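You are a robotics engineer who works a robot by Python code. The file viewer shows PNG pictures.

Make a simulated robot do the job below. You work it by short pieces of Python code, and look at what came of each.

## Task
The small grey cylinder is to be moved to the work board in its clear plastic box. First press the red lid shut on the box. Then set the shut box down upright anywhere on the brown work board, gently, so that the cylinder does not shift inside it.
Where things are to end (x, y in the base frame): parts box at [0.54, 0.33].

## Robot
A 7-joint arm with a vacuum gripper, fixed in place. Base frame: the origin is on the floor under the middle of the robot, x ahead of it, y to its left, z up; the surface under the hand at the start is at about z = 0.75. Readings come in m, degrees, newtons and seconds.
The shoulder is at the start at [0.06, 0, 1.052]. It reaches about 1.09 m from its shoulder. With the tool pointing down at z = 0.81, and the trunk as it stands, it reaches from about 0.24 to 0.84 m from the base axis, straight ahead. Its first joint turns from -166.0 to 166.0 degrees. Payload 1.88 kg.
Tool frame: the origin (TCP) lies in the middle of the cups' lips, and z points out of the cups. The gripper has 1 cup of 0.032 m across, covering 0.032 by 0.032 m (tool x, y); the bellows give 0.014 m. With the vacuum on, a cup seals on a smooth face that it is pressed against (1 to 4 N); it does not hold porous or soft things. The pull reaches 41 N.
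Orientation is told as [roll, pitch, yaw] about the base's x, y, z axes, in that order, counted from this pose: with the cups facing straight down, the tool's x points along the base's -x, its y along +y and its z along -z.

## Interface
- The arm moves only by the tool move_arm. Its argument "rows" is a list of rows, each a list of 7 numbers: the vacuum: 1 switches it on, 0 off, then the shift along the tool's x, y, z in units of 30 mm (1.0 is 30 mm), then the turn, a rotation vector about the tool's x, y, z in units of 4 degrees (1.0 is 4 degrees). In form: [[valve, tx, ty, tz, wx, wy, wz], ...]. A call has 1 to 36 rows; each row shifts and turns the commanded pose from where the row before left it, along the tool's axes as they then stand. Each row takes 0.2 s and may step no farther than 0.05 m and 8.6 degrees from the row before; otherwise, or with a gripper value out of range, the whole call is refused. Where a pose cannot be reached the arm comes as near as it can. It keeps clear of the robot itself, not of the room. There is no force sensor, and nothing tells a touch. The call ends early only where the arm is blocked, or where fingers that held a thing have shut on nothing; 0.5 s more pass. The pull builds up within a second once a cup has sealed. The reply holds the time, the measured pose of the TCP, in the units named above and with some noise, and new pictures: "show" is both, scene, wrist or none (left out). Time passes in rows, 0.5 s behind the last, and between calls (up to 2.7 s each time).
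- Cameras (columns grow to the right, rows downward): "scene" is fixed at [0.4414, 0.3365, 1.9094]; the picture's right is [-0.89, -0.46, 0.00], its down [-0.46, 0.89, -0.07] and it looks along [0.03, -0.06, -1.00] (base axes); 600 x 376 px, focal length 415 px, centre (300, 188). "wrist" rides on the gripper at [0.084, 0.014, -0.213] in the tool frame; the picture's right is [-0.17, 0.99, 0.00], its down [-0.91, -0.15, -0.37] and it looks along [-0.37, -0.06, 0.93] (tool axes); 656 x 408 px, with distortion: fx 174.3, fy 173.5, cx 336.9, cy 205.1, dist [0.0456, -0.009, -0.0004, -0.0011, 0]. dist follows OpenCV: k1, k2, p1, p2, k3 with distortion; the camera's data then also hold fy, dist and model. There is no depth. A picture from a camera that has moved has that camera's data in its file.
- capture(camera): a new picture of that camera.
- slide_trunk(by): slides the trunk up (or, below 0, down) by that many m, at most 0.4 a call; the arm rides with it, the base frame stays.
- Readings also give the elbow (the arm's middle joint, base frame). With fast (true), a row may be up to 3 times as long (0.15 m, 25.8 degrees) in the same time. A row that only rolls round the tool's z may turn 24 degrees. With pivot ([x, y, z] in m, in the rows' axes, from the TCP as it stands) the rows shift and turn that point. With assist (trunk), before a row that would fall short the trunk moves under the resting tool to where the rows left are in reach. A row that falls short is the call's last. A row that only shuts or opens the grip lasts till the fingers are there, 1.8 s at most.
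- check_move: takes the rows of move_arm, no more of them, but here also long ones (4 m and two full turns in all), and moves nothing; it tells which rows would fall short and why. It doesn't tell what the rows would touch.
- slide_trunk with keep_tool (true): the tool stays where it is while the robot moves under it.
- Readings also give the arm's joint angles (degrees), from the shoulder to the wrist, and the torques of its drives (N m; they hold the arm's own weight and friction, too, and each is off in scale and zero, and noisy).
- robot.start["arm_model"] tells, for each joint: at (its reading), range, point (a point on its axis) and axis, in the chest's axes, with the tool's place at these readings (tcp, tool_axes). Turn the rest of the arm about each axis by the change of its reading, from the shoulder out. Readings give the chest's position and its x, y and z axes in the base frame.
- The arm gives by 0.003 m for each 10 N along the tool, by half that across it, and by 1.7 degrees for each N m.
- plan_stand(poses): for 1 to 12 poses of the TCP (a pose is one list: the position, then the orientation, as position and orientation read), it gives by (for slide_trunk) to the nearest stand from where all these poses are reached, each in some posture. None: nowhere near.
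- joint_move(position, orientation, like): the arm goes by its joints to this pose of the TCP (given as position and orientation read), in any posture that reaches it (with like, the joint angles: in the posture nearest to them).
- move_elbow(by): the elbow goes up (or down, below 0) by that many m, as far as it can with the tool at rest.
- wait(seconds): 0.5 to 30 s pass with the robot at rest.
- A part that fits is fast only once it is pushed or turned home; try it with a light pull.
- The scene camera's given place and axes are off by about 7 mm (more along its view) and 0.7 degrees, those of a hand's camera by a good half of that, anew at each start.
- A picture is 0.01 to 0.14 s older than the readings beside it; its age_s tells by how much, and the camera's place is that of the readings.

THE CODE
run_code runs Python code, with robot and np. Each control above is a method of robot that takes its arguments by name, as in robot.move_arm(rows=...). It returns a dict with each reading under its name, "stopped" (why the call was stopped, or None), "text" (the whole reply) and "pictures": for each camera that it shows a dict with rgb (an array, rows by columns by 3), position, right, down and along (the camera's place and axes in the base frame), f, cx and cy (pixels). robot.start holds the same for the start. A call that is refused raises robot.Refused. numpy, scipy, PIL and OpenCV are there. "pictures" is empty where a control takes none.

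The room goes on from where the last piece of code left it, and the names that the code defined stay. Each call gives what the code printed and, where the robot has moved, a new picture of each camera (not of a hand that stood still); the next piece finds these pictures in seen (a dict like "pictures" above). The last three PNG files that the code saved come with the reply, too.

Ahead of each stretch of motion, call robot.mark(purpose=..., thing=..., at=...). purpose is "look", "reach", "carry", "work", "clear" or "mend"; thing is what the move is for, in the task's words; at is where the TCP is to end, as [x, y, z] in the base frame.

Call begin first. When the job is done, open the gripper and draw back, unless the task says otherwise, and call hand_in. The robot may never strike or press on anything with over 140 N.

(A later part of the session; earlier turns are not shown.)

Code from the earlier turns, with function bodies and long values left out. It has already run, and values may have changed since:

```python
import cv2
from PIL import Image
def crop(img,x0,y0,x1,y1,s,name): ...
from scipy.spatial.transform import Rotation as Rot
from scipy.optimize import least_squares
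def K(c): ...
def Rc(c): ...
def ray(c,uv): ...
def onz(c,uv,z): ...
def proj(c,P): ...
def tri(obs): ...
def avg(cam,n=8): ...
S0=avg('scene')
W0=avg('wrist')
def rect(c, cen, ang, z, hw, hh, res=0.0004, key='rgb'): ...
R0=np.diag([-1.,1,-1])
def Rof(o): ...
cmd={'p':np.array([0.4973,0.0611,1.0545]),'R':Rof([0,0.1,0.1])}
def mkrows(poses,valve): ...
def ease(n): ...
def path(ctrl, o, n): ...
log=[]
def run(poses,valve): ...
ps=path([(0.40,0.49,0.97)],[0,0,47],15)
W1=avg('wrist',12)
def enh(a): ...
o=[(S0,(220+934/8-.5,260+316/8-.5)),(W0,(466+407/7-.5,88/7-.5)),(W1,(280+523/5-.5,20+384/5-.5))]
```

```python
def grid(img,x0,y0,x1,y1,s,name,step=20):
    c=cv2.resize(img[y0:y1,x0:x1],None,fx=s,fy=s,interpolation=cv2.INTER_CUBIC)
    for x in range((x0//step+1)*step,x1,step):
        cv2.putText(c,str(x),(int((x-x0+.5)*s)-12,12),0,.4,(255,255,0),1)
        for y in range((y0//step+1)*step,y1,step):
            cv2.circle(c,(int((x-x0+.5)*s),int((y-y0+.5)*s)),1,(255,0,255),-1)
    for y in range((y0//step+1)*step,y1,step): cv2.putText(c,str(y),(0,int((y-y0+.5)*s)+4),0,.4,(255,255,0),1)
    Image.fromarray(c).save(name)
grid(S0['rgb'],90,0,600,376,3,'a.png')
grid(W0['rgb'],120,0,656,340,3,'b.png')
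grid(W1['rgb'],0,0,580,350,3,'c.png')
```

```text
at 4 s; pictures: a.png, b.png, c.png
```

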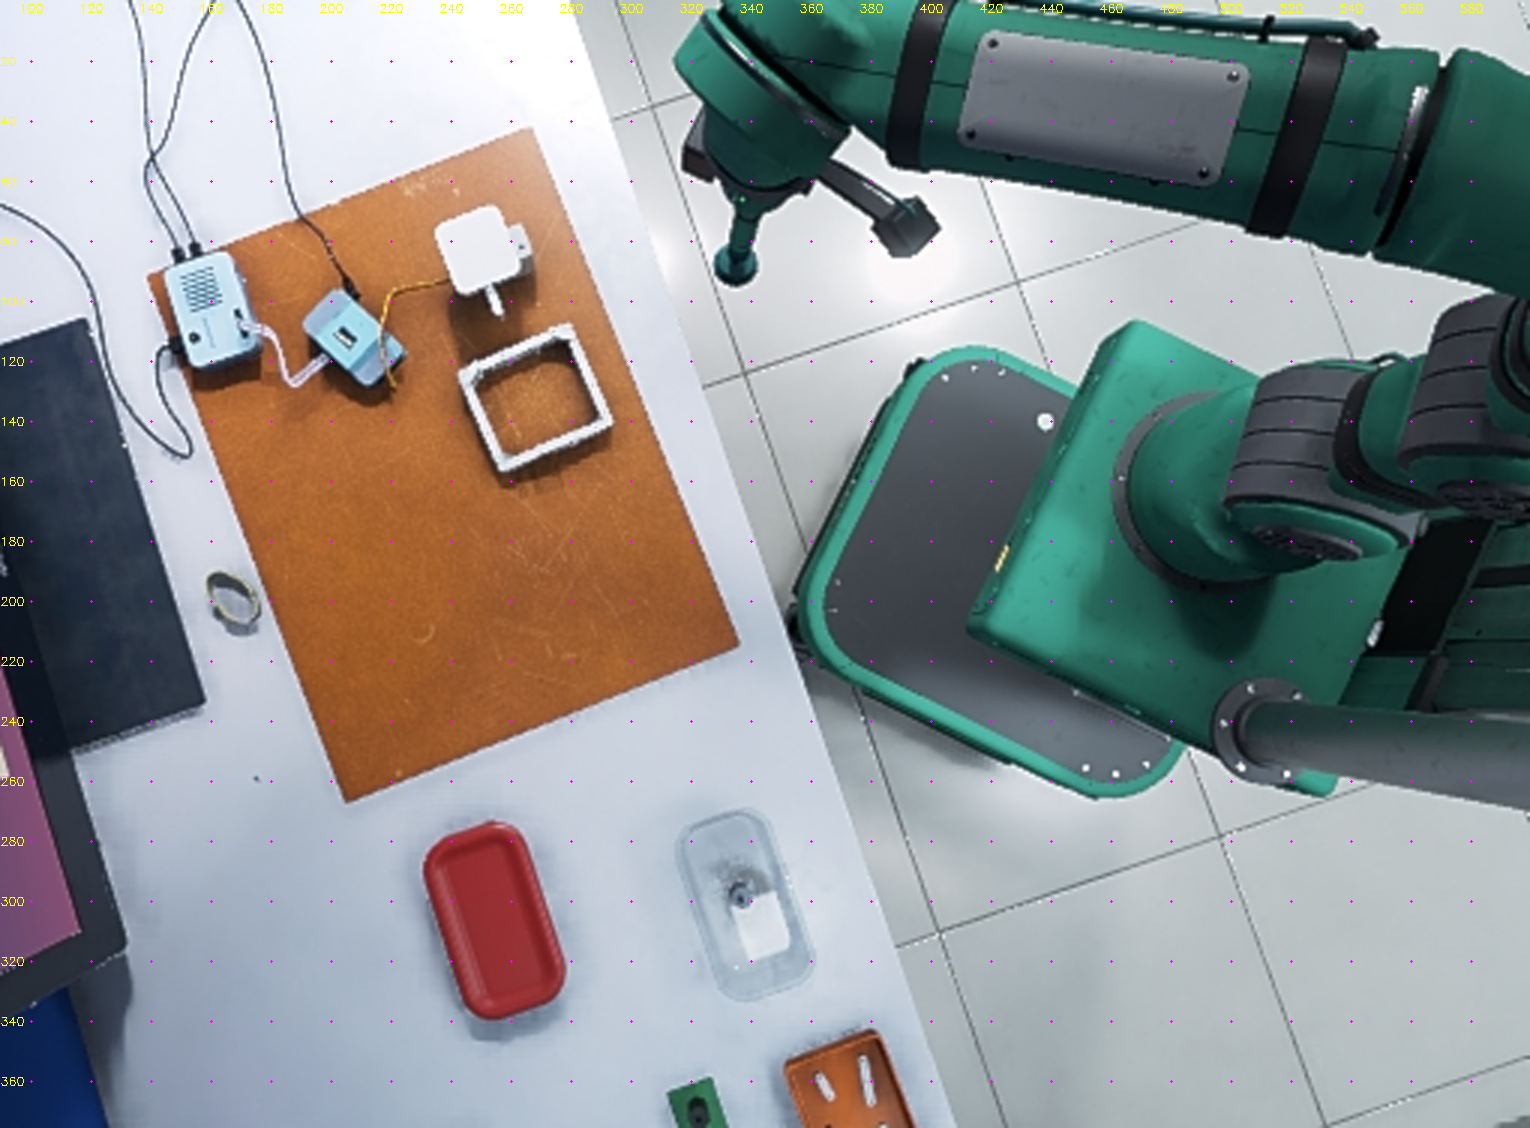

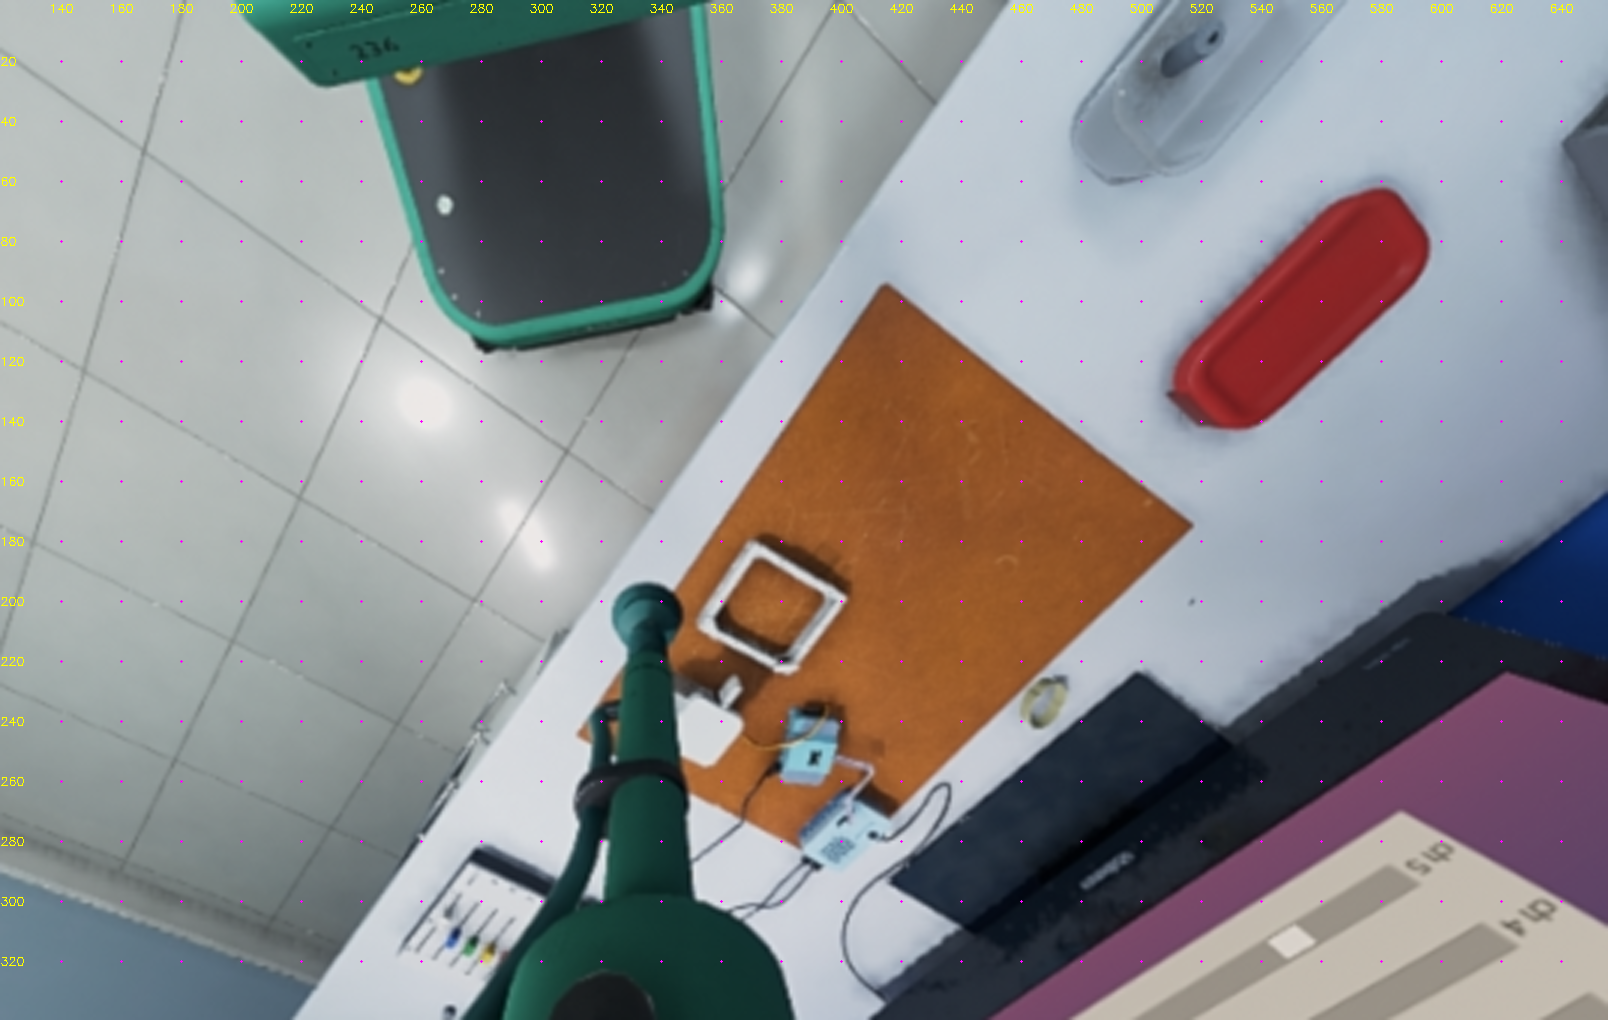

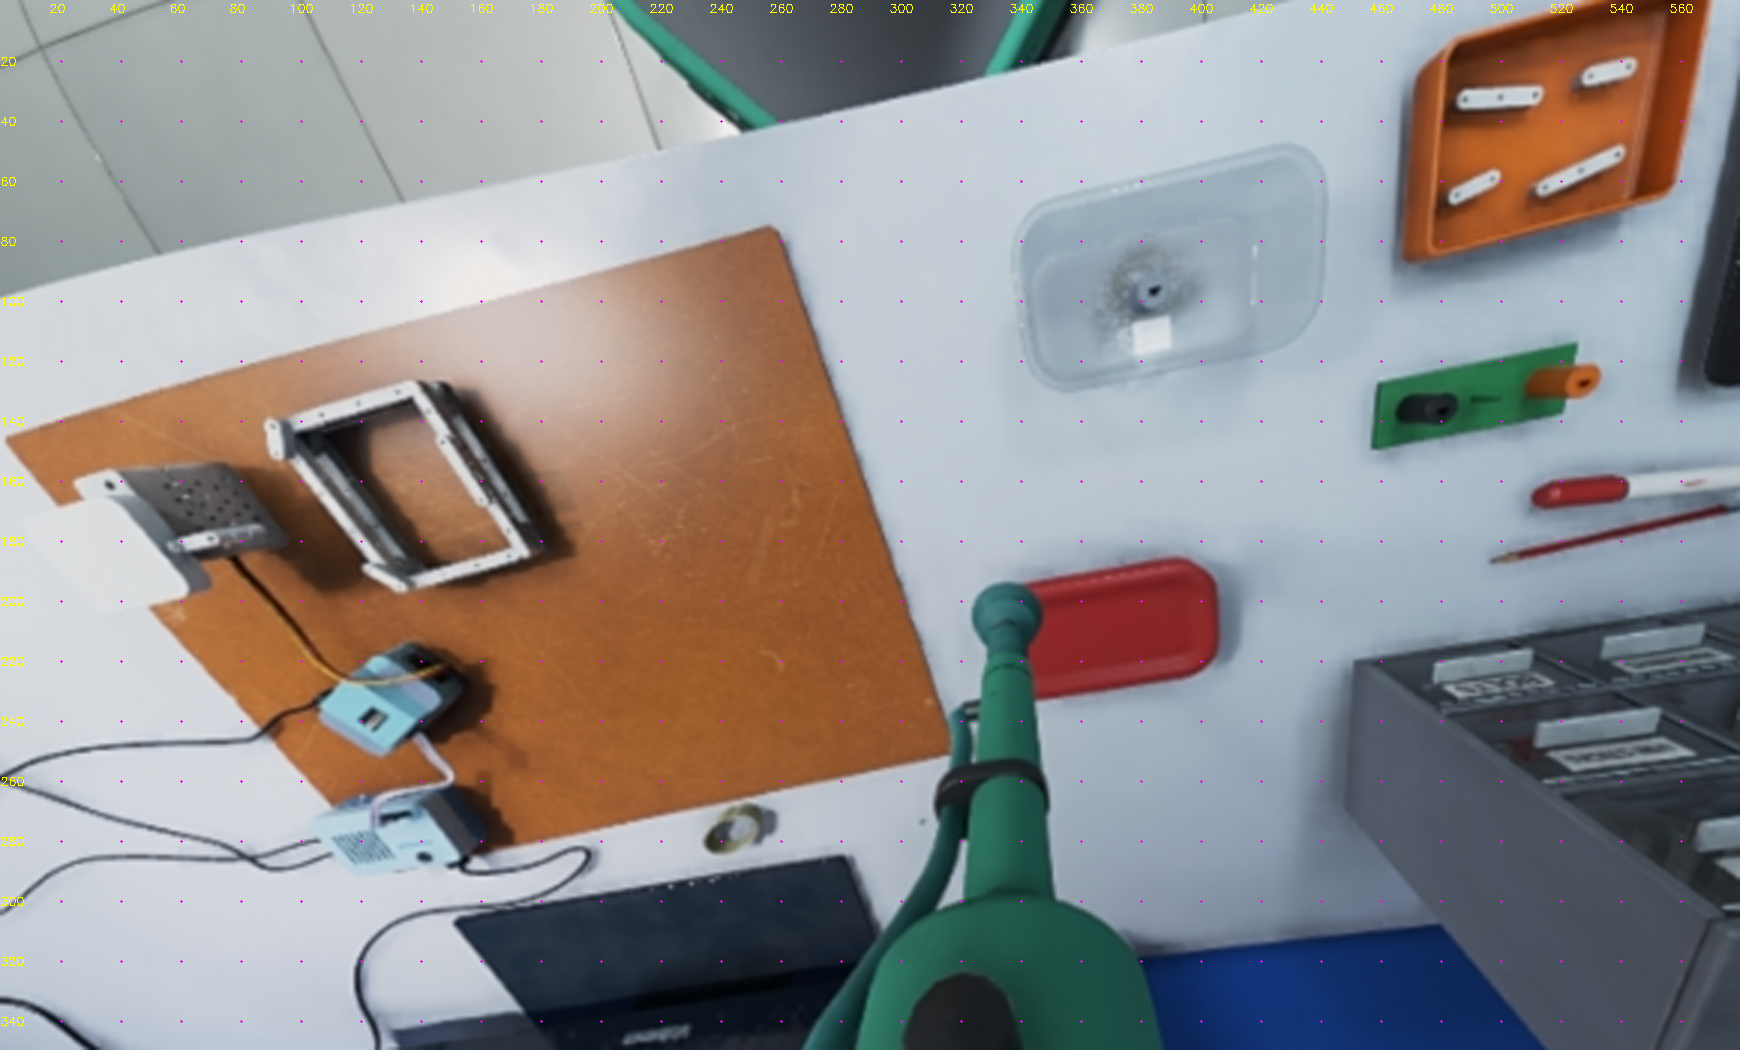

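```python
def z3(x0): return lambda X,Y:(x0+X/3-.5,Y/3-.5)
s_,a_,b_=z3(90),z3(120),z3(0)
F={'A':{'S0':s_(739,645),'W0':a_(886,283),'W1':b_(774,225)},
'B':{'S0':s_(346,803),'W0':a_(1194,524)},
'C':{'S0':s_(532,127),'W0':a_(577,735),'W1':b_(5,438)},
'dot':{'S0':s_(256,778),'W0':a_(1192,601),'W1':b_(922,821)},
'spot':{'S0':s_(398,773),'W0':a_(1147,502),'W1':b_(928,702)},
'arc':{'S0':s_(428,636),'W0':a_(1008,558),'W1':b_(774,657)},
'm1':{'S0':s_(205,702),'W0':a_(1139,671),'W1':b_(847,855)},
'm2':{'S0':s_(87,318),'W0':a_(890,882),'W1':b_(453,921)},
'scr':{'S0':s_(346,337),'W0':a_(815,758),'W1':b_(373,718)},
'knob':{'S0':s_(194,338),'W0':a_(873,835),'W1':b_(425,857)},
'cyl':{'S0':o[0][1],'W0':o[1][1],'W1':o[2][1]},
'wd':{'S0':s_(1045,421),'W0':a_(444,204)},
'fl1':{'S0':s_(742,373),'W0':a_(567,452)},
'l1':{'S0':s_(824,1087),'W1':b_(1474,186)},
'l2':{'S0':s_(866,1080),'W1':b_(1499,97)},
'g1':{'S0':s_(711,1077),'W1':b_(1377,382)},
'g2':{'S0':s_(668,1092),'W1':b_(1371,449)},
'mon':{'S0':s_(80,932),'W0':a_(1507,672)}}
V={'S0':S0,'W0':W0,'W1':W1}
print(onz(W1,b_(42,50),0),onz(W0,[a_(567,452),a_(382,321),a_(145,151)],0),proj(S0,onz(W1,b_(42,50),0)))
for k,f in F.items():
    p,e=tri([(V[v],uv) for v,uv in f.items()]);print(k,p,np.round(e,4))
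# camera mount in the tool frame
for c,rr in((W0,robot.start),(W1,log[0][1])):
    Rt=Rof(rr['orientation']);print(Rt.T@(c['position']-rr['position']),(Rt.T@Rc(c)).T)
grid(np.round((W0['rgbf']+W1['rgbf'])/2).astype(np.uint8),310,185,365,235,16,'a.png',10)
grid(S0['rgb'],320,60,355,100,20,'b.png',10)
```

```text
[[ 0.8229 -1.0924  0.    ]] [[ 0.4801 -0.1348  0.    ]
 [ 0.1668 -0.4541  0.    ]
 [-0.156  -0.7792  0.    ]] [[365.9183 -84.621 ]]
A [0.3554 0.2868 0.7433] [0.0025 0.0022 0.004 ]
B [0.6134 0.5872 0.7356] [0.0019 0.0019]
C [ 0.7547 -0.0643  0.7529] [0.0042 0.0064 0.0049]
dot [0.6989 0.6008 0.7442] [0.0047 0.0053 0.0057]
spot [0.5843 0.5365 0.7454] [0.0047 0.005  0.0064]
arc [0.6186 0.4117 0.7473] [0.0044 0.005  0.0061]
m1 [0.7743 0.5618 0.7455] [0.004  0.0053 0.0056]
m2 [1.0417 0.2927 0.7559] [0.0049 0.0067 0.0055]
scr [0.8079 0.2004 0.7825] [0.0044 0.0059 0.0053]
knob [0.9332 0.2641 0.7796] [0.0055 0.0069 0.0055]
cyl [0.2527 0.4934 0.7655] [0.0031 0.0018 0.0046]
wd [ 0.0904 -0.1859  0.2754] [0.0039 0.0039]
fl1 [ 0.4894 -0.1653 -0.1851] [0.0006 0.0006]
l1 [0.0981 0.6176 0.7297] [0.0031 0.0031]
l2 [0.0663 0.5939 0.7308] [0.0029 0.0029]
g1 [0.1965 0.6589 0.725 ] [0.0047 0.0047]
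g2 [0.2296 0.6857 0.7355] [0.006 0.006]
mon [0.7455 0.7581 0.8509] [0.0037 0.0037]
[ 0.0849  0.0148 -0.213 ] [[-0.1662  0.9861 -0.    ]
 [-0.9135 -0.154  -0.3766]
 [-0.3714 -0.0626  0.9264]]
[ 0.0841  0.0145 -0.2136] [[-0.1653  0.9862 -0.0003]
 [-0.9145 -0.1535 -0.3743]
 [-0.3692 -0.0616  0.9273]]
at 4 s; pictures: a.png, b.png
```

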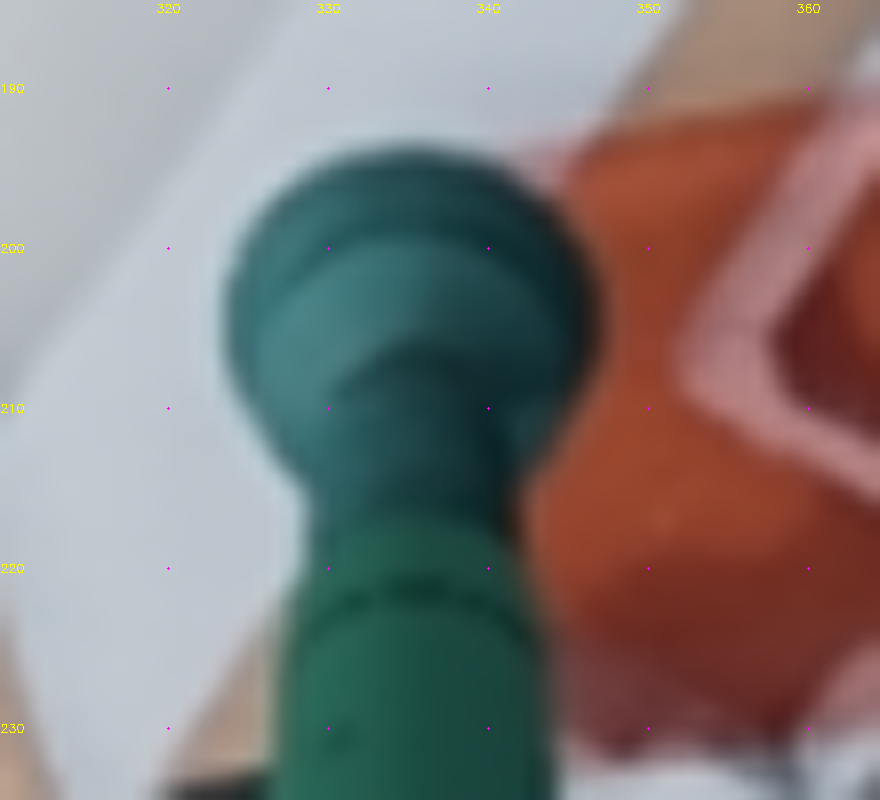

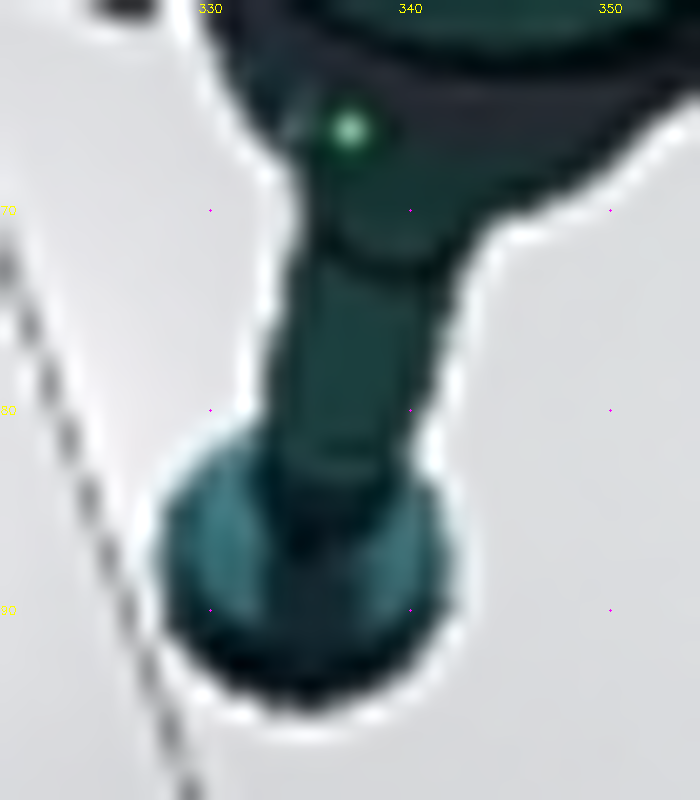

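```python
M_R=np.array([[-0.1653,0.9862,0],[-0.9145,-0.1533,-0.3745],[-0.3693,-0.0619,0.9272]]).T
u_,_,v_=np.linalg.svd(M_R);M_R=u_@v_;M_p=np.array([0.0843,0.0142,-0.2132])
def toolpose(c):
    Rt=Rc(c)@M_R.T;return c['position']-Rt@M_p,Rt
def setcam(c,p,R):
    d=dict(c);d['position']=p;d['right'],d['down'],d['along']=R.T;return d
def corr(c,x):
    R=Rc(c);return setcam(c,c['position']+R@x[:3],R@Rot.from_rotvec(x[3:6]).as_matrix())
planes={'A':'b','B':'b','C':'b','spot':'b','arc':'b'}
sig={k:.4 for k in F};sig.update(A=.6,B=.6,C=.7,m1=.7,m2=.8,mon=.7,g1=.7,g2=.7)
def BA(verbose=True):
    ks=list(F);wv=[v for v in V if v[0]=='W']
    P0=np.array([tri([(V[v],uv) for v,uv in F[k].items()])[0] for k in ks])
    n0=13+6*len(wv)
    def cams(x):
        C={v:corr(V[v],x[6:12]) for v in V if v[0]=='S'}
        for i,v in enumerate(wv): C[v]=corr(corr(V[v],x[13+6*i:19+6*i]),x[:6])
        return C
    def res(x):
        C=cams(x);P=x[n0:].reshape(-1,3);r=[]
        for v in V:
            idx=[i for i,k in enumerate(ks) if v in F[k]]
            if idx: r.append(((proj(C[v],P[idx])-np.array([F[ks[i]][v] for i in idx]))/np.array([sig.get(ks[i],.4) for i in idx])[:,None]).ravel())
        for i,k in enumerate(ks):
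            if planes.get(k)=='b': r.append([(P[i,2]-x[12])/.0004])
            if k.startswith('fl'): r.append([P[i,2]/.003])
        p,Rt=toolpose(W0);cw=corr(W0,x[:6])
        r.append((proj(cw,p)[0]-(335.25,204.8))/(.2,.35))
        r.append([(proj(cw,p-Rt[:,2]*.145)[0,0]-335.5)/.6])
        r.append((proj(C['S0'],p)[0]-(334.7,87.9))/.4)
        r+= [x[:3]/.003,x[3:6]/np.radians(.35),x[6:9]/(.006,.006,.01),x[9:12]/np.radians(.6)]
        for i in range(len(wv)): r+=[x[13+6*i:16+6*i]/.0005,x[16+6*i:19+6*i]/np.radians(.08)]
        return np.concatenate(r)
    x0=np.r_[np.zeros(12),.75,np.zeros(6*len(wv)),P0.ravel()]
    s=least_squares(res,x0,x_scale=.003,loss='soft_l1',f_scale=1.5)
    sd=np.sqrt(np.diag(np.linalg.inv(s.jac.T@s.jac)));x=s.x;C=cams(x);P=dict(zip(ks,x[n0:].reshape(-1,3)))
    print('cost',s.cost,'n',len(s.fun)-len(x),'wrist',x[:3],np.degrees(x[3:6]),'sd',sd[:3],np.degrees(sd[3:6]),'\nscene',x[6:9],np.degrees(x[9:12]),'zb',x[12],sd[12])
    for i,v in enumerate(wv): print(v,x[13+6*i:16+6*i],np.degrees(x[16+6*i:19+6*i]))
    if verbose:
        for i,k in enumerate(ks): print(k,P[k],sd[n0+3*i:n0+3*i+3],{v:tuple(np.round(proj(C[v],P[k])[0]-uv,1).tolist()) for v,uv in F[k].items()})
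    return x,C,P
X,C,P=BA()
```

```text
cost 7.749771705766984 n 48 wrist [ 0.001  -0.0003 -0.0034] [-0.0246  0.2645  0.671 ] sd [0.0004 0.0009 0.0029] [0.1923 0.1045 0.1548] 
scene [ 0.0004 -0.0014 -0.0097] [-0.009  -0.098   1.0223] zb 0.7489788641019477 0.003959688199307417
W0 [-0.0001  0.     -0.    ] [-0.0147 -0.0007  0.0105]
W1 [-0.     -0.0001 -0.0001] [ 0.0231 -0.0102  0.0056]
A [0.3545 0.2908 0.749 ] [0.0014 0.0011 0.004 ] {'S0': (0.1, 0.2), 'W0': (-0.3, -0.3), 'W1': (-0.2, 0.3)}
B [0.6181 0.585  0.749 ] [0.0024 0.002  0.004 ] {'S0': (0.1, 0.1), 'W0': (-0.0, 0.2)}
C [ 0.7535 -0.0689  0.749 ] [0.0028 0.0023 0.004 ] {'S0': (-0.2, 0.1), 'W0': (0.0, 0.0), 'W1': (-0.1, -0.1)}
dot [0.7045 0.6023 0.7462] [0.0026 0.0019 0.0044] {'S0': (0.2, 0.1), 'W0': (-0.1, 0.2), 'W1': (0.1, 0.1)}
spot [0.5876 0.538  0.7489] [0.002  0.0015 0.004 ] {'S0': (0.2, -0.2), 'W0': (0.2, 0.2), 'W1': (0.1, -0.1)}
arc [0.6208 0.4126 0.749 ] [0.002  0.0012 0.004 ] {'S0': (-0.1, -0.0), 'W0': (-0.0, 0.0), 'W1': (0.1, -0.1)}
m1 [0.78   0.5621 0.747 ] [0.0033 0.0024 0.0049] {'S0': (-0.1, 0.5), 'W0': (-0.1, -0.1), 'W1': (-0.4, -0.0)}
m2 [1.048  0.2876 0.7541] [0.0047 0.0023 0.0051] {'S0': (-0.1, 0.3), 'W0': (-0.2, -0.0), 'W1': (-0.1, -0.0)}
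scr [0.8096 0.1974 0.7817] [0.0026 0.0014 0.004 ] {'S0': (-0.1, 0.1), 'W0': (-0.1, -0.1), 'W1': (-0.0, -0.0)}
knob [0.937  0.2601 0.7789] [0.0032 0.0017 0.0042] {'S0': (-0.0, -0.1), 'W0': (0.1, -0.1), 'W1': (0.0, -0.0)}
cyl [0.2562 0.4964 0.7774] [0.0013 0.0014 0.0044] {'S0': (-0.2, -0.1), 'W0': (-0.0, -0.1), 'W1': (0.0, -0.0)}
wd [ 0.0829 -0.1803  0.2639] [0.0074 0.0073 0.0246] {'S0': (-0.1, 0.0), 'W0': (-0.1, -0.0)}
fl1 [ 0.4808 -0.1224 -0.0002] [0.0041 0.003  0.003 ] {'S0': (0.2, -0.1), 'W0': (0.2, 0.2)}
l1 [0.109  0.6178 0.7541] [0.0028 0.0025 0.0058] {'S0': (0.1, -0.0), 'W1': (0.0, 0.0)}
l2 [0.0777 0.5954 0.7547] [0.0028 0.0023 0.0055] {'S0': (-0.1, 0.1), 'W1': (-0.0, -0.0)}
g1 [0.2035 0.6587 0.7442] [0.0034 0.0043 0.0096] {'S0': (-0.1, 0.0), 'W1': (-0.0, -0.0)}
g2 [0.2343 0.6886 0.745 ] [0.003  0.0046 0.0094] {'S0': (-0.5, -0.0), 'W1': (0.1, -0.3)}
mon [0.7521 0.754  0.8633] [0.0031 0.0034 0.0046] {'S0': (-0.1, -0.1), 'W0': (0.0, -0.2)}
at 4 s; pictures: none, as the robot has not moved
```

```python
def rg(c,cen,ang,z,hw=.07,hh=.105,res=.00025,e=True):
    a=rect(c,cen,ang,z,hw,hh,res,'rgbf')
    if e:
        g=a.mean(2);lo,hi=np.percentile(g[g>5],[3,99]);a=(a-lo)/(hi-lo)*215+20
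    a=np.clip(a,0,255).astype(np.uint8).copy()
    for i in range(-10,11):
        for j in range(-12,13):
            cv2.circle(a,(int(round((hw+i*.01)/res)),int(round((hh-j*.01)/res))),2 if(i==0 or j==0) else 1,(255,255,0),-1)
    return a
Image.fromarray(np.hstack([rg(C[v],(.252,.497),46,.80) for v in V])).save('b.png')
Image.fromarray(np.hstack([rg(C[v],(.446,.617),46,.768,e=False) for v in V])).save('c.png')
```

```text
at 4 s; pictures: b.png, c.png
```

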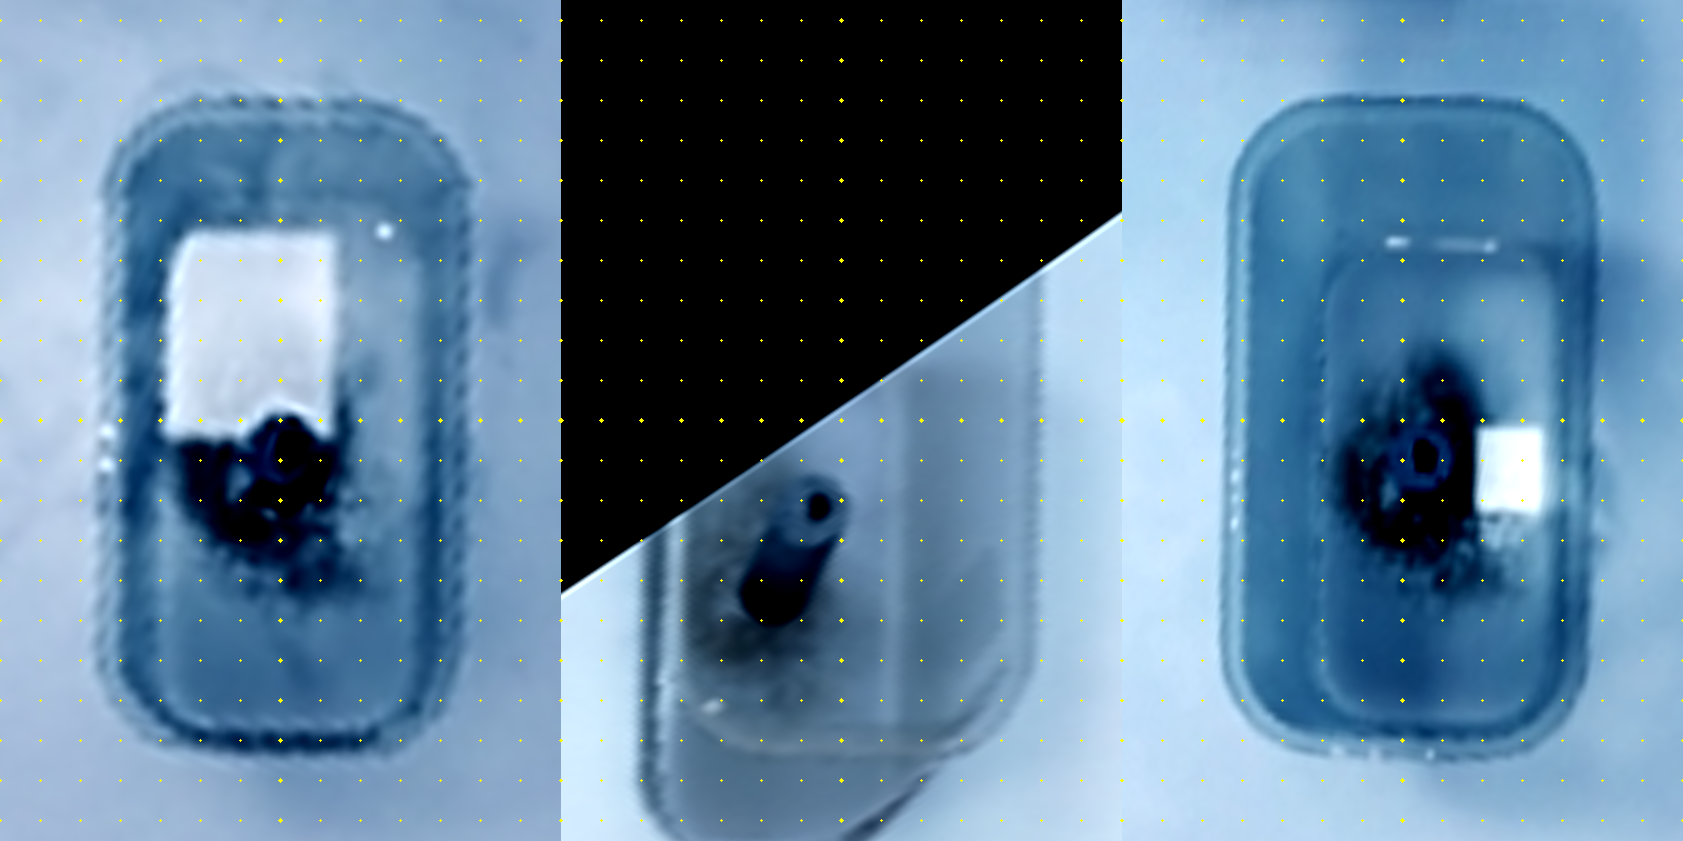

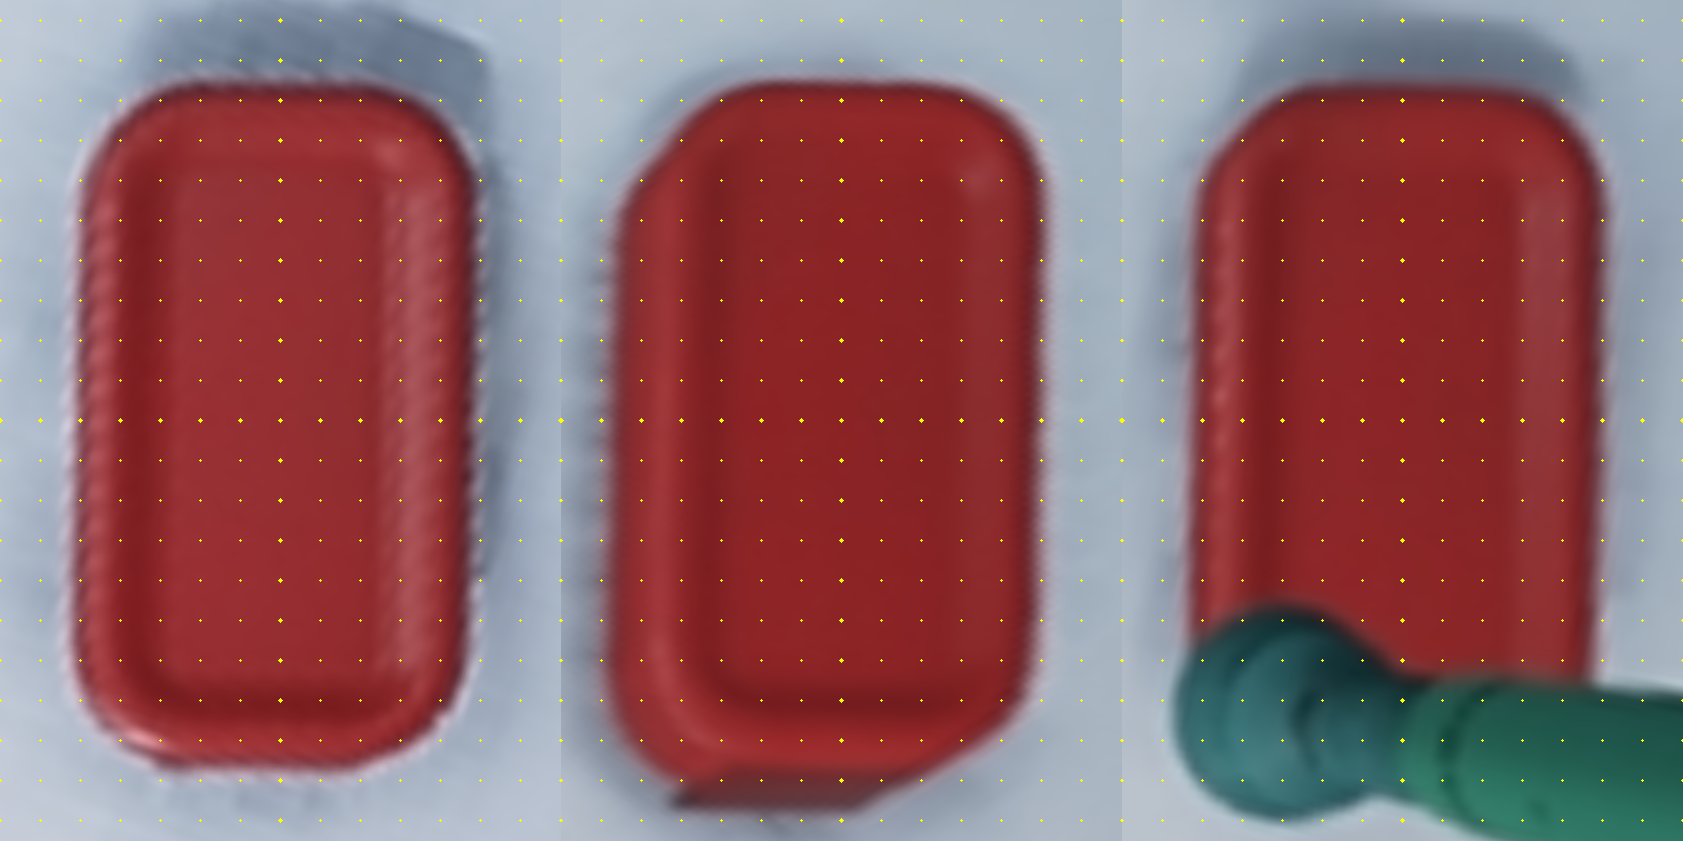

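```python
robot.mark(purpose='reach',thing='red lid',at=[0.446,0.615,0.76])
r=run(path([(0.446,0.615,0.88),(0.446,0.6152,0.80)],[0,0,45],9),0)
W2=avg('wrist',12);V['W2']=W2;C['W2']=corr(W2,X[:6])
p,Rt=toolpose(W2);print(p,Rot.from_matrix(Rt@R0).as_euler('xyz',degrees=True))
Image.fromarray(np.hstack([rg(C[v],(.446,.6152),45,.768,e=False) for v in('S0','W1','W2')])).save('c.png')
grid(W2['rgb'],0,0,656,330,2.6,'a.png')
for k in P: print(k,proj(C['W2'],P[k])[0])
```

```text
cmd [0.446  0.6152 0.8   ] stopped None
time: 6.6
position: [0.4469, 0.6144, 0.8006]
orientation: [-0.1, 0.0, 44.7]
joint angles: [-57.9, 55.8, 5.8, 51.6, -22.5, 78.9, -9.2]
joint torques: [1.09, -29.02, -18.87, -10.07, 0.15, -0.12, -0.04]
elbow: [0.2483, 0.3008, 1.2229]
joints allow a turn about the tool's z of: [180.0, -160.0]
trunk travel left (down, up): [-0.495, 0.095]
chest position: [-0.0007, 0.0021, 1.0512]
chest axes: [[1.0, 0.0, -0.0004], [0.0, 1.0, -0.0016], [0.0004, 0.0016, 1.0]]
[0.4465 0.6156 0.8014] [-0.0883 -0.072  44.726 ]
A [117.2157 -56.8544]
B [269.4346 255.9093]
C [114.3095 161.3108]
dot [257.8313 287.9006]
spot [252.8557 231.8236]
arc [169.8456 209.026 ]
m1 [223.3953 303.3165]
m2 [ 44.487 332.016]
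scr [-33.372  238.0258]
knob [ 12.5067 305.423 ]
cyl [345.2167 -26.725 ]
wd [ 157.9763 -145.9399]
fl1 [196.441   59.1045]
l1 [536.193  -80.7117]
l2 [ 542.9725 -130.1474]
g1 [477.289   53.9479]
g2 [472.5895  94.8952]
mon [299.1907 403.6608]
at 7 s; pictures: scene, wrist, c.png, a.png
```

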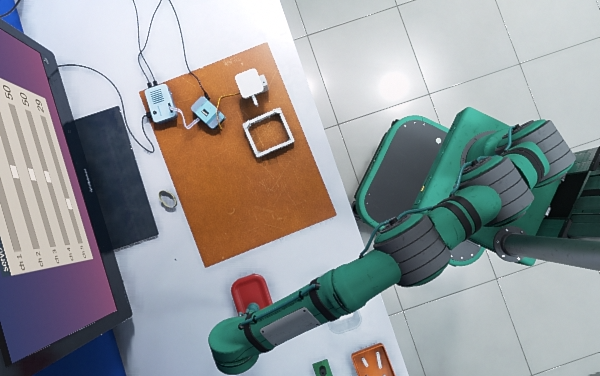

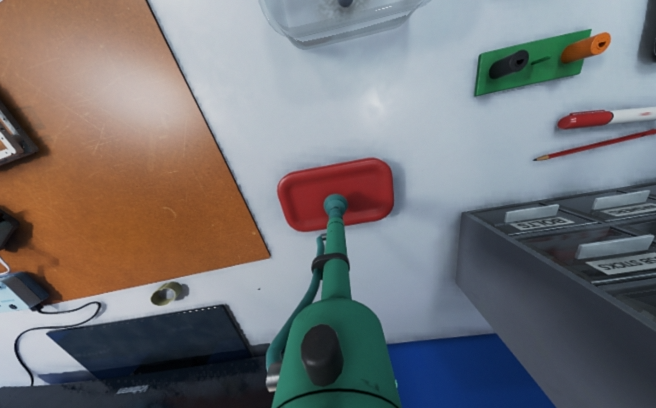

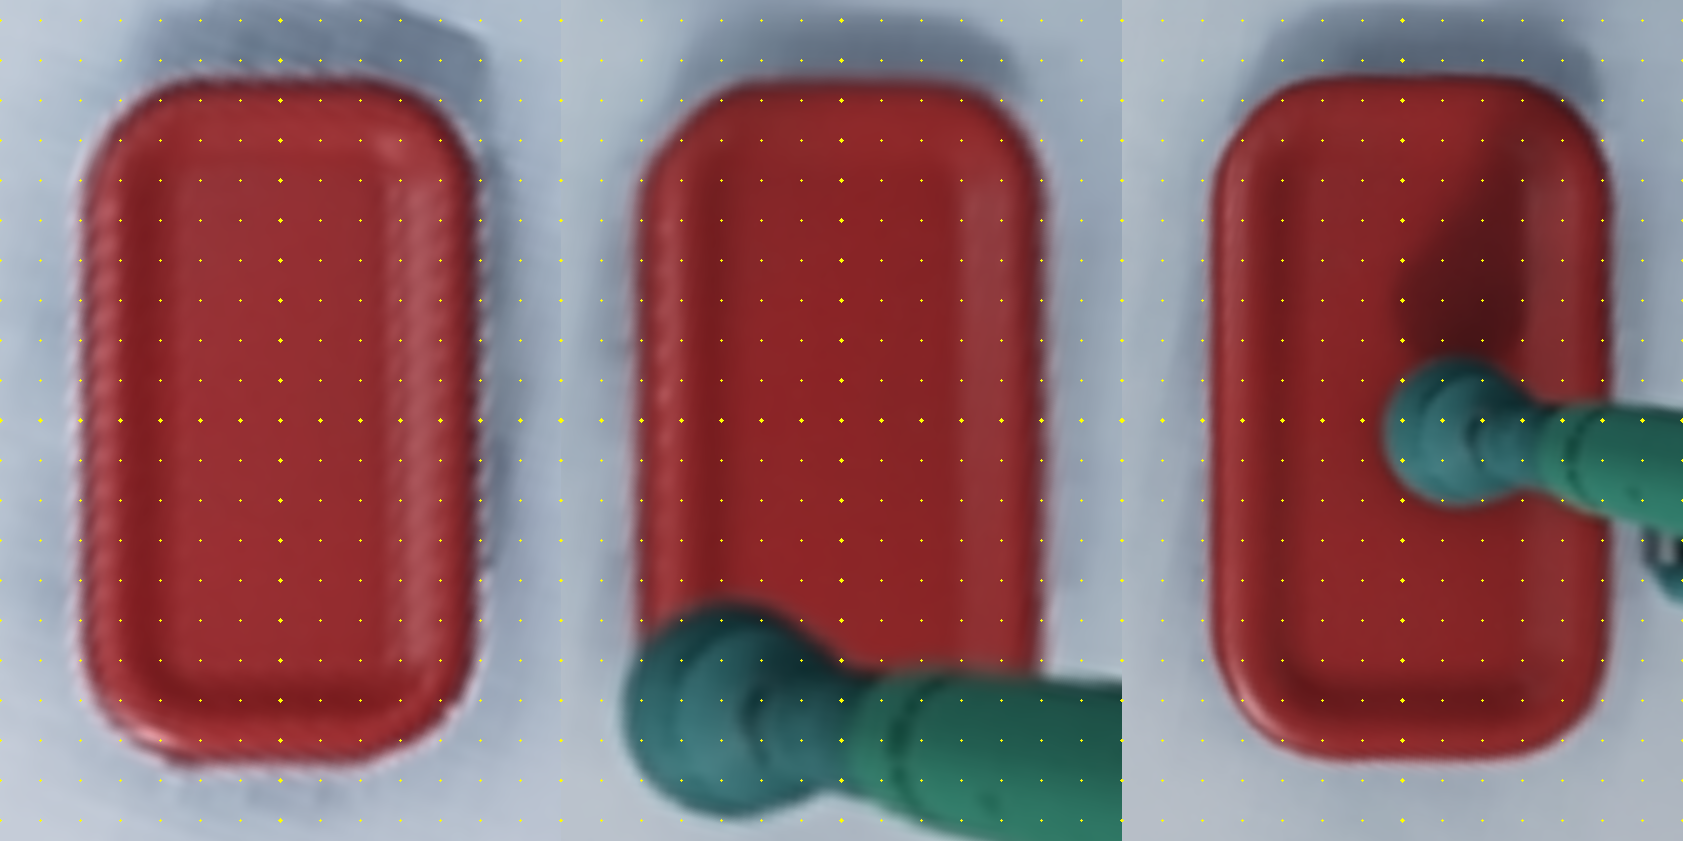

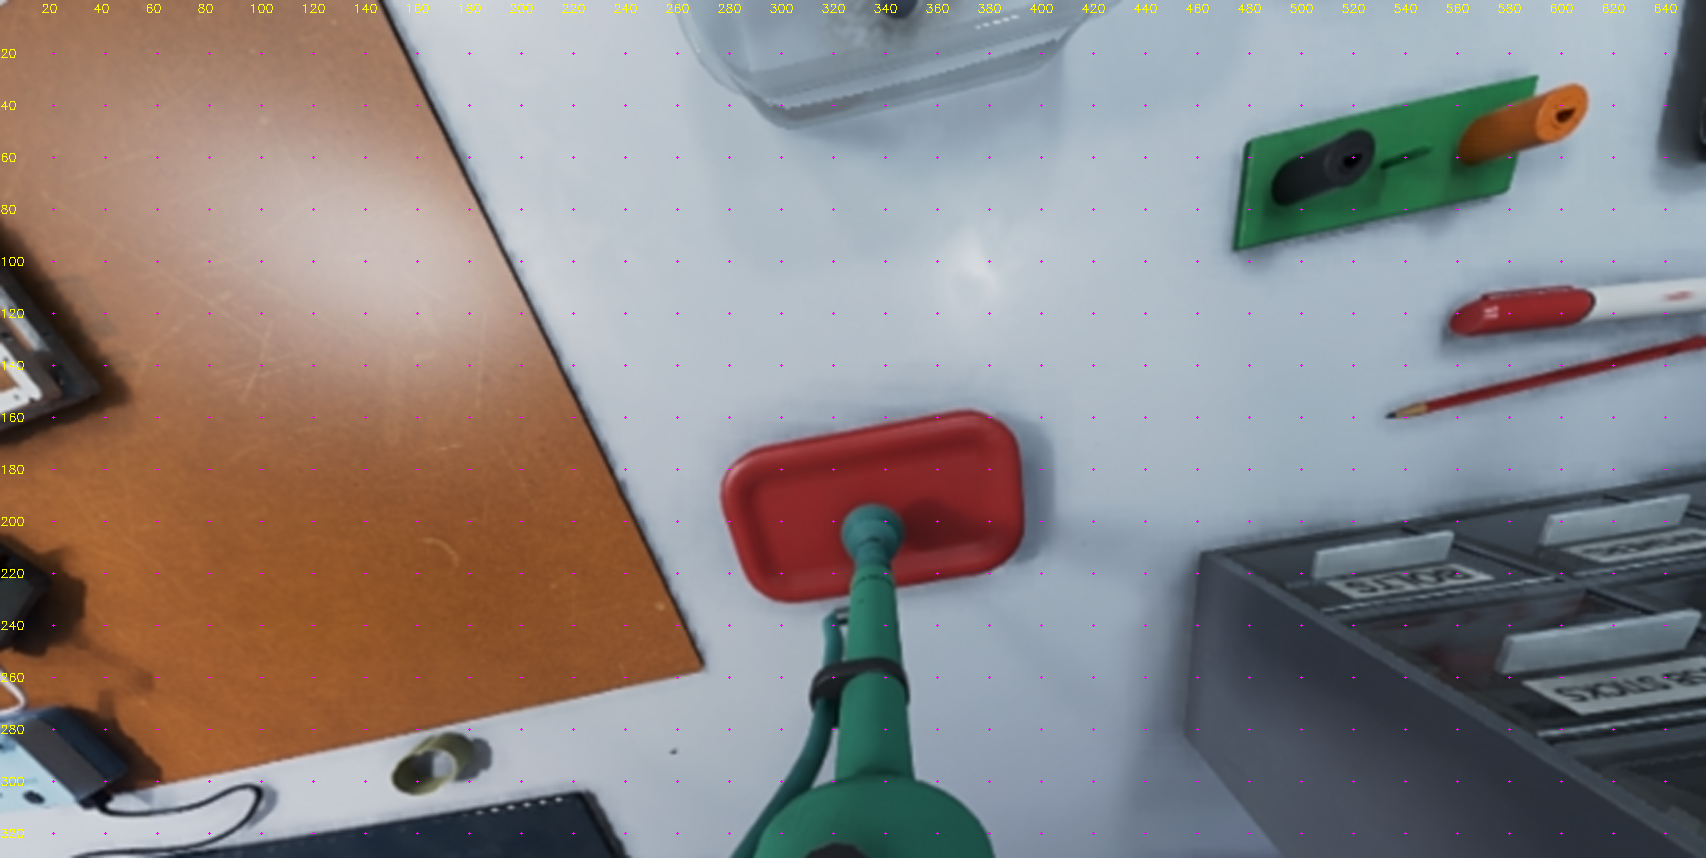

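```python
c_=lambda X,Y:(X/2.6-.5,Y/2.6-.5)
F['B']['W2']=c_(703,669);F['dot']['W2']=c_(673,751);F['spot']['W2']=c_(659,606);F['arc']['W2']=c_(444,546)
F['m1']['W2']=c_(584,791);F['knob']['W2']=c_(34,797);F['g1']['W2']=c_(1246,141);F['g2']['W2']=c_(1233,249)
F['pen']={'W1':b_(1492,561),'W2':c_(1388,416)}
F['oh']={'W1':b_(1585,382),'W2':c_(1564,115)}
F['bh']={'W1':b_(1444,410),'W2':c_(1351,160),'S0':s_(698,1113)}
F['gm']={'W1':b_(1485,399),'W2':c_(1405,158)}
F['m2']['W2']=(46,333)
X,C,P=BA(False)
def refine(k,hw=.012,res=.0004,sr=.004):
    vs=list(F[k]);ref=min(vs,key=lambda v:np.linalg.norm(C[v]['position']-P[k])/C[v]['f']*(abs(ray(C[v],F[k][v])[0]@C[v]['along'])**1.5)/abs(ray(C[v],F[k][v])[0][2])**.5)
    z=P[k][2];q=onz(C[ref],F[k][ref],z)[0]
    g=lambda a:cv2.GaussianBlur(a.astype(np.float32),(0,0),2.5)
    T=g(rect(C[ref],q,0,z,hw,hw,res,'rgbf'));out={}
    for v in vs:
        if v==ref: continue
        q2=onz(C[v],F[k][v],z)[0];I=g(rect(C[v],q2,0,z,hw+sr,hw+sr,res,'rgbf'))
        m=cv2.matchTemplate(I,T,cv2.TM_CCOEFF_NORMED);j,i=np.unravel_index(m.argmax(),m.shape);n=(m.shape[0]-1)/2
        if m.max()>.7 and 0<i<2*n and 0<j<2*n:
            uv=proj(C[v],q2+[(i-n)*res,-(j-n)*res,0])[0];out[v]=(np.round(uv-F[k][v],1).tolist(),round(float(m.max()),2));F[k][v]=tuple(uv)
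    return out
for k in('A','B','dot','spot','arc','m1','m2','scr','knob','l1','l2','g1','g2','gm'): print(k,refine(k));sig[k]=.3
sig.update(m1=.5,m2=.6,g1=.5,g2=.5,pen=.6,bh=.6,oh=.5,dot=.2,spot=.2,arc=.25)
X,C,P=BA()
Image.fromarray(np.hstack([rg(C[v],(.446,.6152),45,.768,hw=.06,e=False) for v in V])).save('c.png')
```

```text
cost 14.410116108521937 n 72 wrist [ 0.0009 -0.0006 -0.003 ] [-0.0896  0.2736  0.7071] sd [0.0004 0.0009 0.0027] [0.1779 0.0942 0.1359] 
scene [ 0.0008 -0.0016 -0.0116] [-0.0354 -0.1476  1.0917] zb 0.7482102428680681 0.003367824193316106
W0 [-0.0001  0.     -0.0001] [-0.0031  0.0055  0.0218]
W1 [ 0.0002  0.0002 -0.0001] [-0.0157 -0.0038  0.0267]
W2 [-0.0002 -0.0004  0.0001] [ 0.0242 -0.0073 -0.0303]
A {'S0': ([0.4, -0.4], 0.98), 'W0': ([-1.3, 0.3], 0.99)}
B {'S0': ([-0.1, -1.4], 0.97)}
dot {'S0': ([0.6, 0.1], 0.97), 'W0': ([-0.3, 0.3], 0.94)}
spot {'W1': ([-1.2, 0.4], 0.85)}
arc {'S0': ([0.4, 0.1], 0.96), 'W0': ([-0.0, 0.0], 0.9), 'W1': ([0.1, -0.1], 0.93)}
m1 {'S0': ([-0.1, -1.0], 0.98), 'W1': ([-0.9, 0.1], 0.99)}
m2 {'S0': ([-1.3, 0.6], 0.95), 'W0': ([-0.1, -0.1], 0.95), 'W1': ([0.6, 0.2], 0.99)}
scr {'S0': ([0.2, 0.3], 0.93), 'W0': ([0.1, 0.1], 0.89)}
knob {'W0': ([-0.1, 0.0], 0.84), 'W1': ([0.0, -0.1], 0.98)}
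l1 {'S0': ([0.7, -0.0], 0.97)}
l2 {'S0': ([0.4, 0.5], 0.96)}
g1 {'S0': ([0.1, 0.4], 0.99), 'W1': ([0.4, 0.4], 0.99)}
g2 {'S0': ([0.7, 0.3], 0.98), 'W1': ([0.6, -0.9], 0.99)}
gm {'W1': ([-0.4, -0.1], 0.87)}
cost 38.01210468162921 n 72 wrist [ 0.0009  0.0002 -0.0031] [0.1153 0.2955 0.7324] sd [0.0004 0.0008 0.0026] [0.1612 0.0882 0.1296] 
scene [-0.0006 -0.0028 -0.0115] [-0.1034 -0.0556  1.1008] zb 0.7481270445849829 0.0032340267320746627
W0 [ 0.  0. -0.] [-0.0096 -0.0301  0.0421]
W1 [ 0.0004  0.0002 -0.0003] [-0.0016  0.0164 -0.0059]
W2 [-0.0004 -0.0004  0.0003] [ 0.0343  0.0201 -0.0139]
A [0.3542 0.2899 0.7479] [0.0012 0.0008 0.0033] {'S0': (-0.1, 0.2), 'W0': (0.2, -0.3), 'W1': (-0.7, 0.1)}
B [0.619  0.5859 0.7481] [0.0017 0.0011 0.0033] {'S0': (0.2, 1.4), 'W0': (-0.1, 0.3), 'W2': (-0.1, 0.0)}
C [ 0.7531 -0.069   0.7481] [0.0024 0.0019 0.0033] {'S0': (-0.2, 0.2), 'W0': (0.0, 0.2), 'W1': (-0.1, -0.2)}
dot [0.7049 0.603  0.7446] [0.0019 0.0012 0.0034] {'S0': (-0.1, -0.1), 'W0': (-0.0, -0.2), 'W1': (0.1, 0.1), 'W2': (-0.1, -0.0)}
spot [0.5884 0.5385 0.7483] [0.0015 0.0009 0.0032] {'S0': (0.2, -0.4), 'W0': (0.0, 0.4), 'W1': (1.1, -0.2), 'W2': (0.0, 0.1)}
arc [0.6205 0.413  0.7483] [0.0015 0.0008 0.0032] {'S0': (-0.3, -0.0), 'W0': (-0.1, -0.1), 'W1': (0.0, -0.1), 'W2': (0.0, -0.1)}
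m1 [0.782  0.5627 0.7445] [0.0025 0.0014 0.0037] {'S0': (-0.1, 1.3), 'W0': (-0.6, 0.1), 'W1': (0.3, -0.1), 'W2': (-0.4, 0.1)}
m2 [1.0519 0.2889 0.7507] [0.0035 0.0017 0.0038] {'S0': (0.4, -0.1), 'W0': (0.1, 0.3), 'W1': (-0.1, 0.2), 'W2': (0.1, -0.0)}
scr [0.8094 0.1977 0.7808] [0.0021 0.0011 0.0034] {'S0': (-0.1, 0.1), 'W0': (-0.1, -0.1), 'W1': (-0.1, -0.0)}
knob [0.9379 0.2599 0.7771] [0.0025 0.0013 0.0035] {'S0': (0.1, -0.1), 'W0': (0.2, 0.0), 'W1': (-0.1, 0.1), 'W2': (0.1, -0.1)}
cyl [0.2559 0.4972 0.778 ] [0.0011 0.0012 0.0037] {'S0': (-0.0, -0.2), 'W0': (-0.0, -0.2), 'W1': (0.0, 0.1)}
wd [ 0.0822 -0.1775  0.269 ] [0.0071 0.0067 0.0226] {'S0': (-0.0, 0.0), 'W0': (-0.1, -0.0)}
fl1 [ 0.4788 -0.1212 -0.0002] [0.0038 0.0027 0.003 ] {'S0': (0.3, -0.0), 'W0': (0.3, 0.3)}
l1 [0.1065 0.6197 0.7519] [0.0021 0.0019 0.0044] {'S0': (-0.1, 0.0), 'W1': (-0.0, -0.0)}
l2 [0.0744 0.5979 0.7517] [0.0022 0.0018 0.0043] {'S0': (0.2, -0.2), 'W1': (0.1, 0.1)}
g1 [0.2036 0.6592 0.7467] [0.0021 0.0018 0.0043] {'S0': (0.0, -0.5), 'W1': (-0.1, -0.3), 'W2': (0.2, 0.2)}
g2 [0.2306 0.6922 0.7398] [0.0021 0.0022 0.0048] {'S0': (-0.3, 0.2), 'W1': (-0.2, -0.1), 'W2': (0.1, -0.1)}
mon [0.7536 0.7554 0.8623] [0.0026 0.0029 0.0039] {'S0': (-0.1, -0.1), 'W0': (0.0, -0.1)}
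pen [0.2396 0.8272 0.7469] [0.0036 0.0071 0.0077] {'W1': (0.0, 0.0), 'W2': (-0.0, -0.0)}
oh [0.148  0.7454 0.7799] [0.0028 0.0026 0.0039] {'W1': (0.1, 0.1), 'W2': (-0.1, -0.0)}
bh [0.2064 0.6867 0.7822] [0.0024 0.0023 0.0044] {'W1': (-0.6, 0.3), 'W2': (-0.0, -0.3), 'S0': (-0.2, 1.4)}
gm [0.1787 0.716  0.7621] [0.0024 0.0022 0.004 ] {'W1': (0.3, 0.2), 'W2': (-0.2, -0.1)}
at 7 s; pictures: c.png
```

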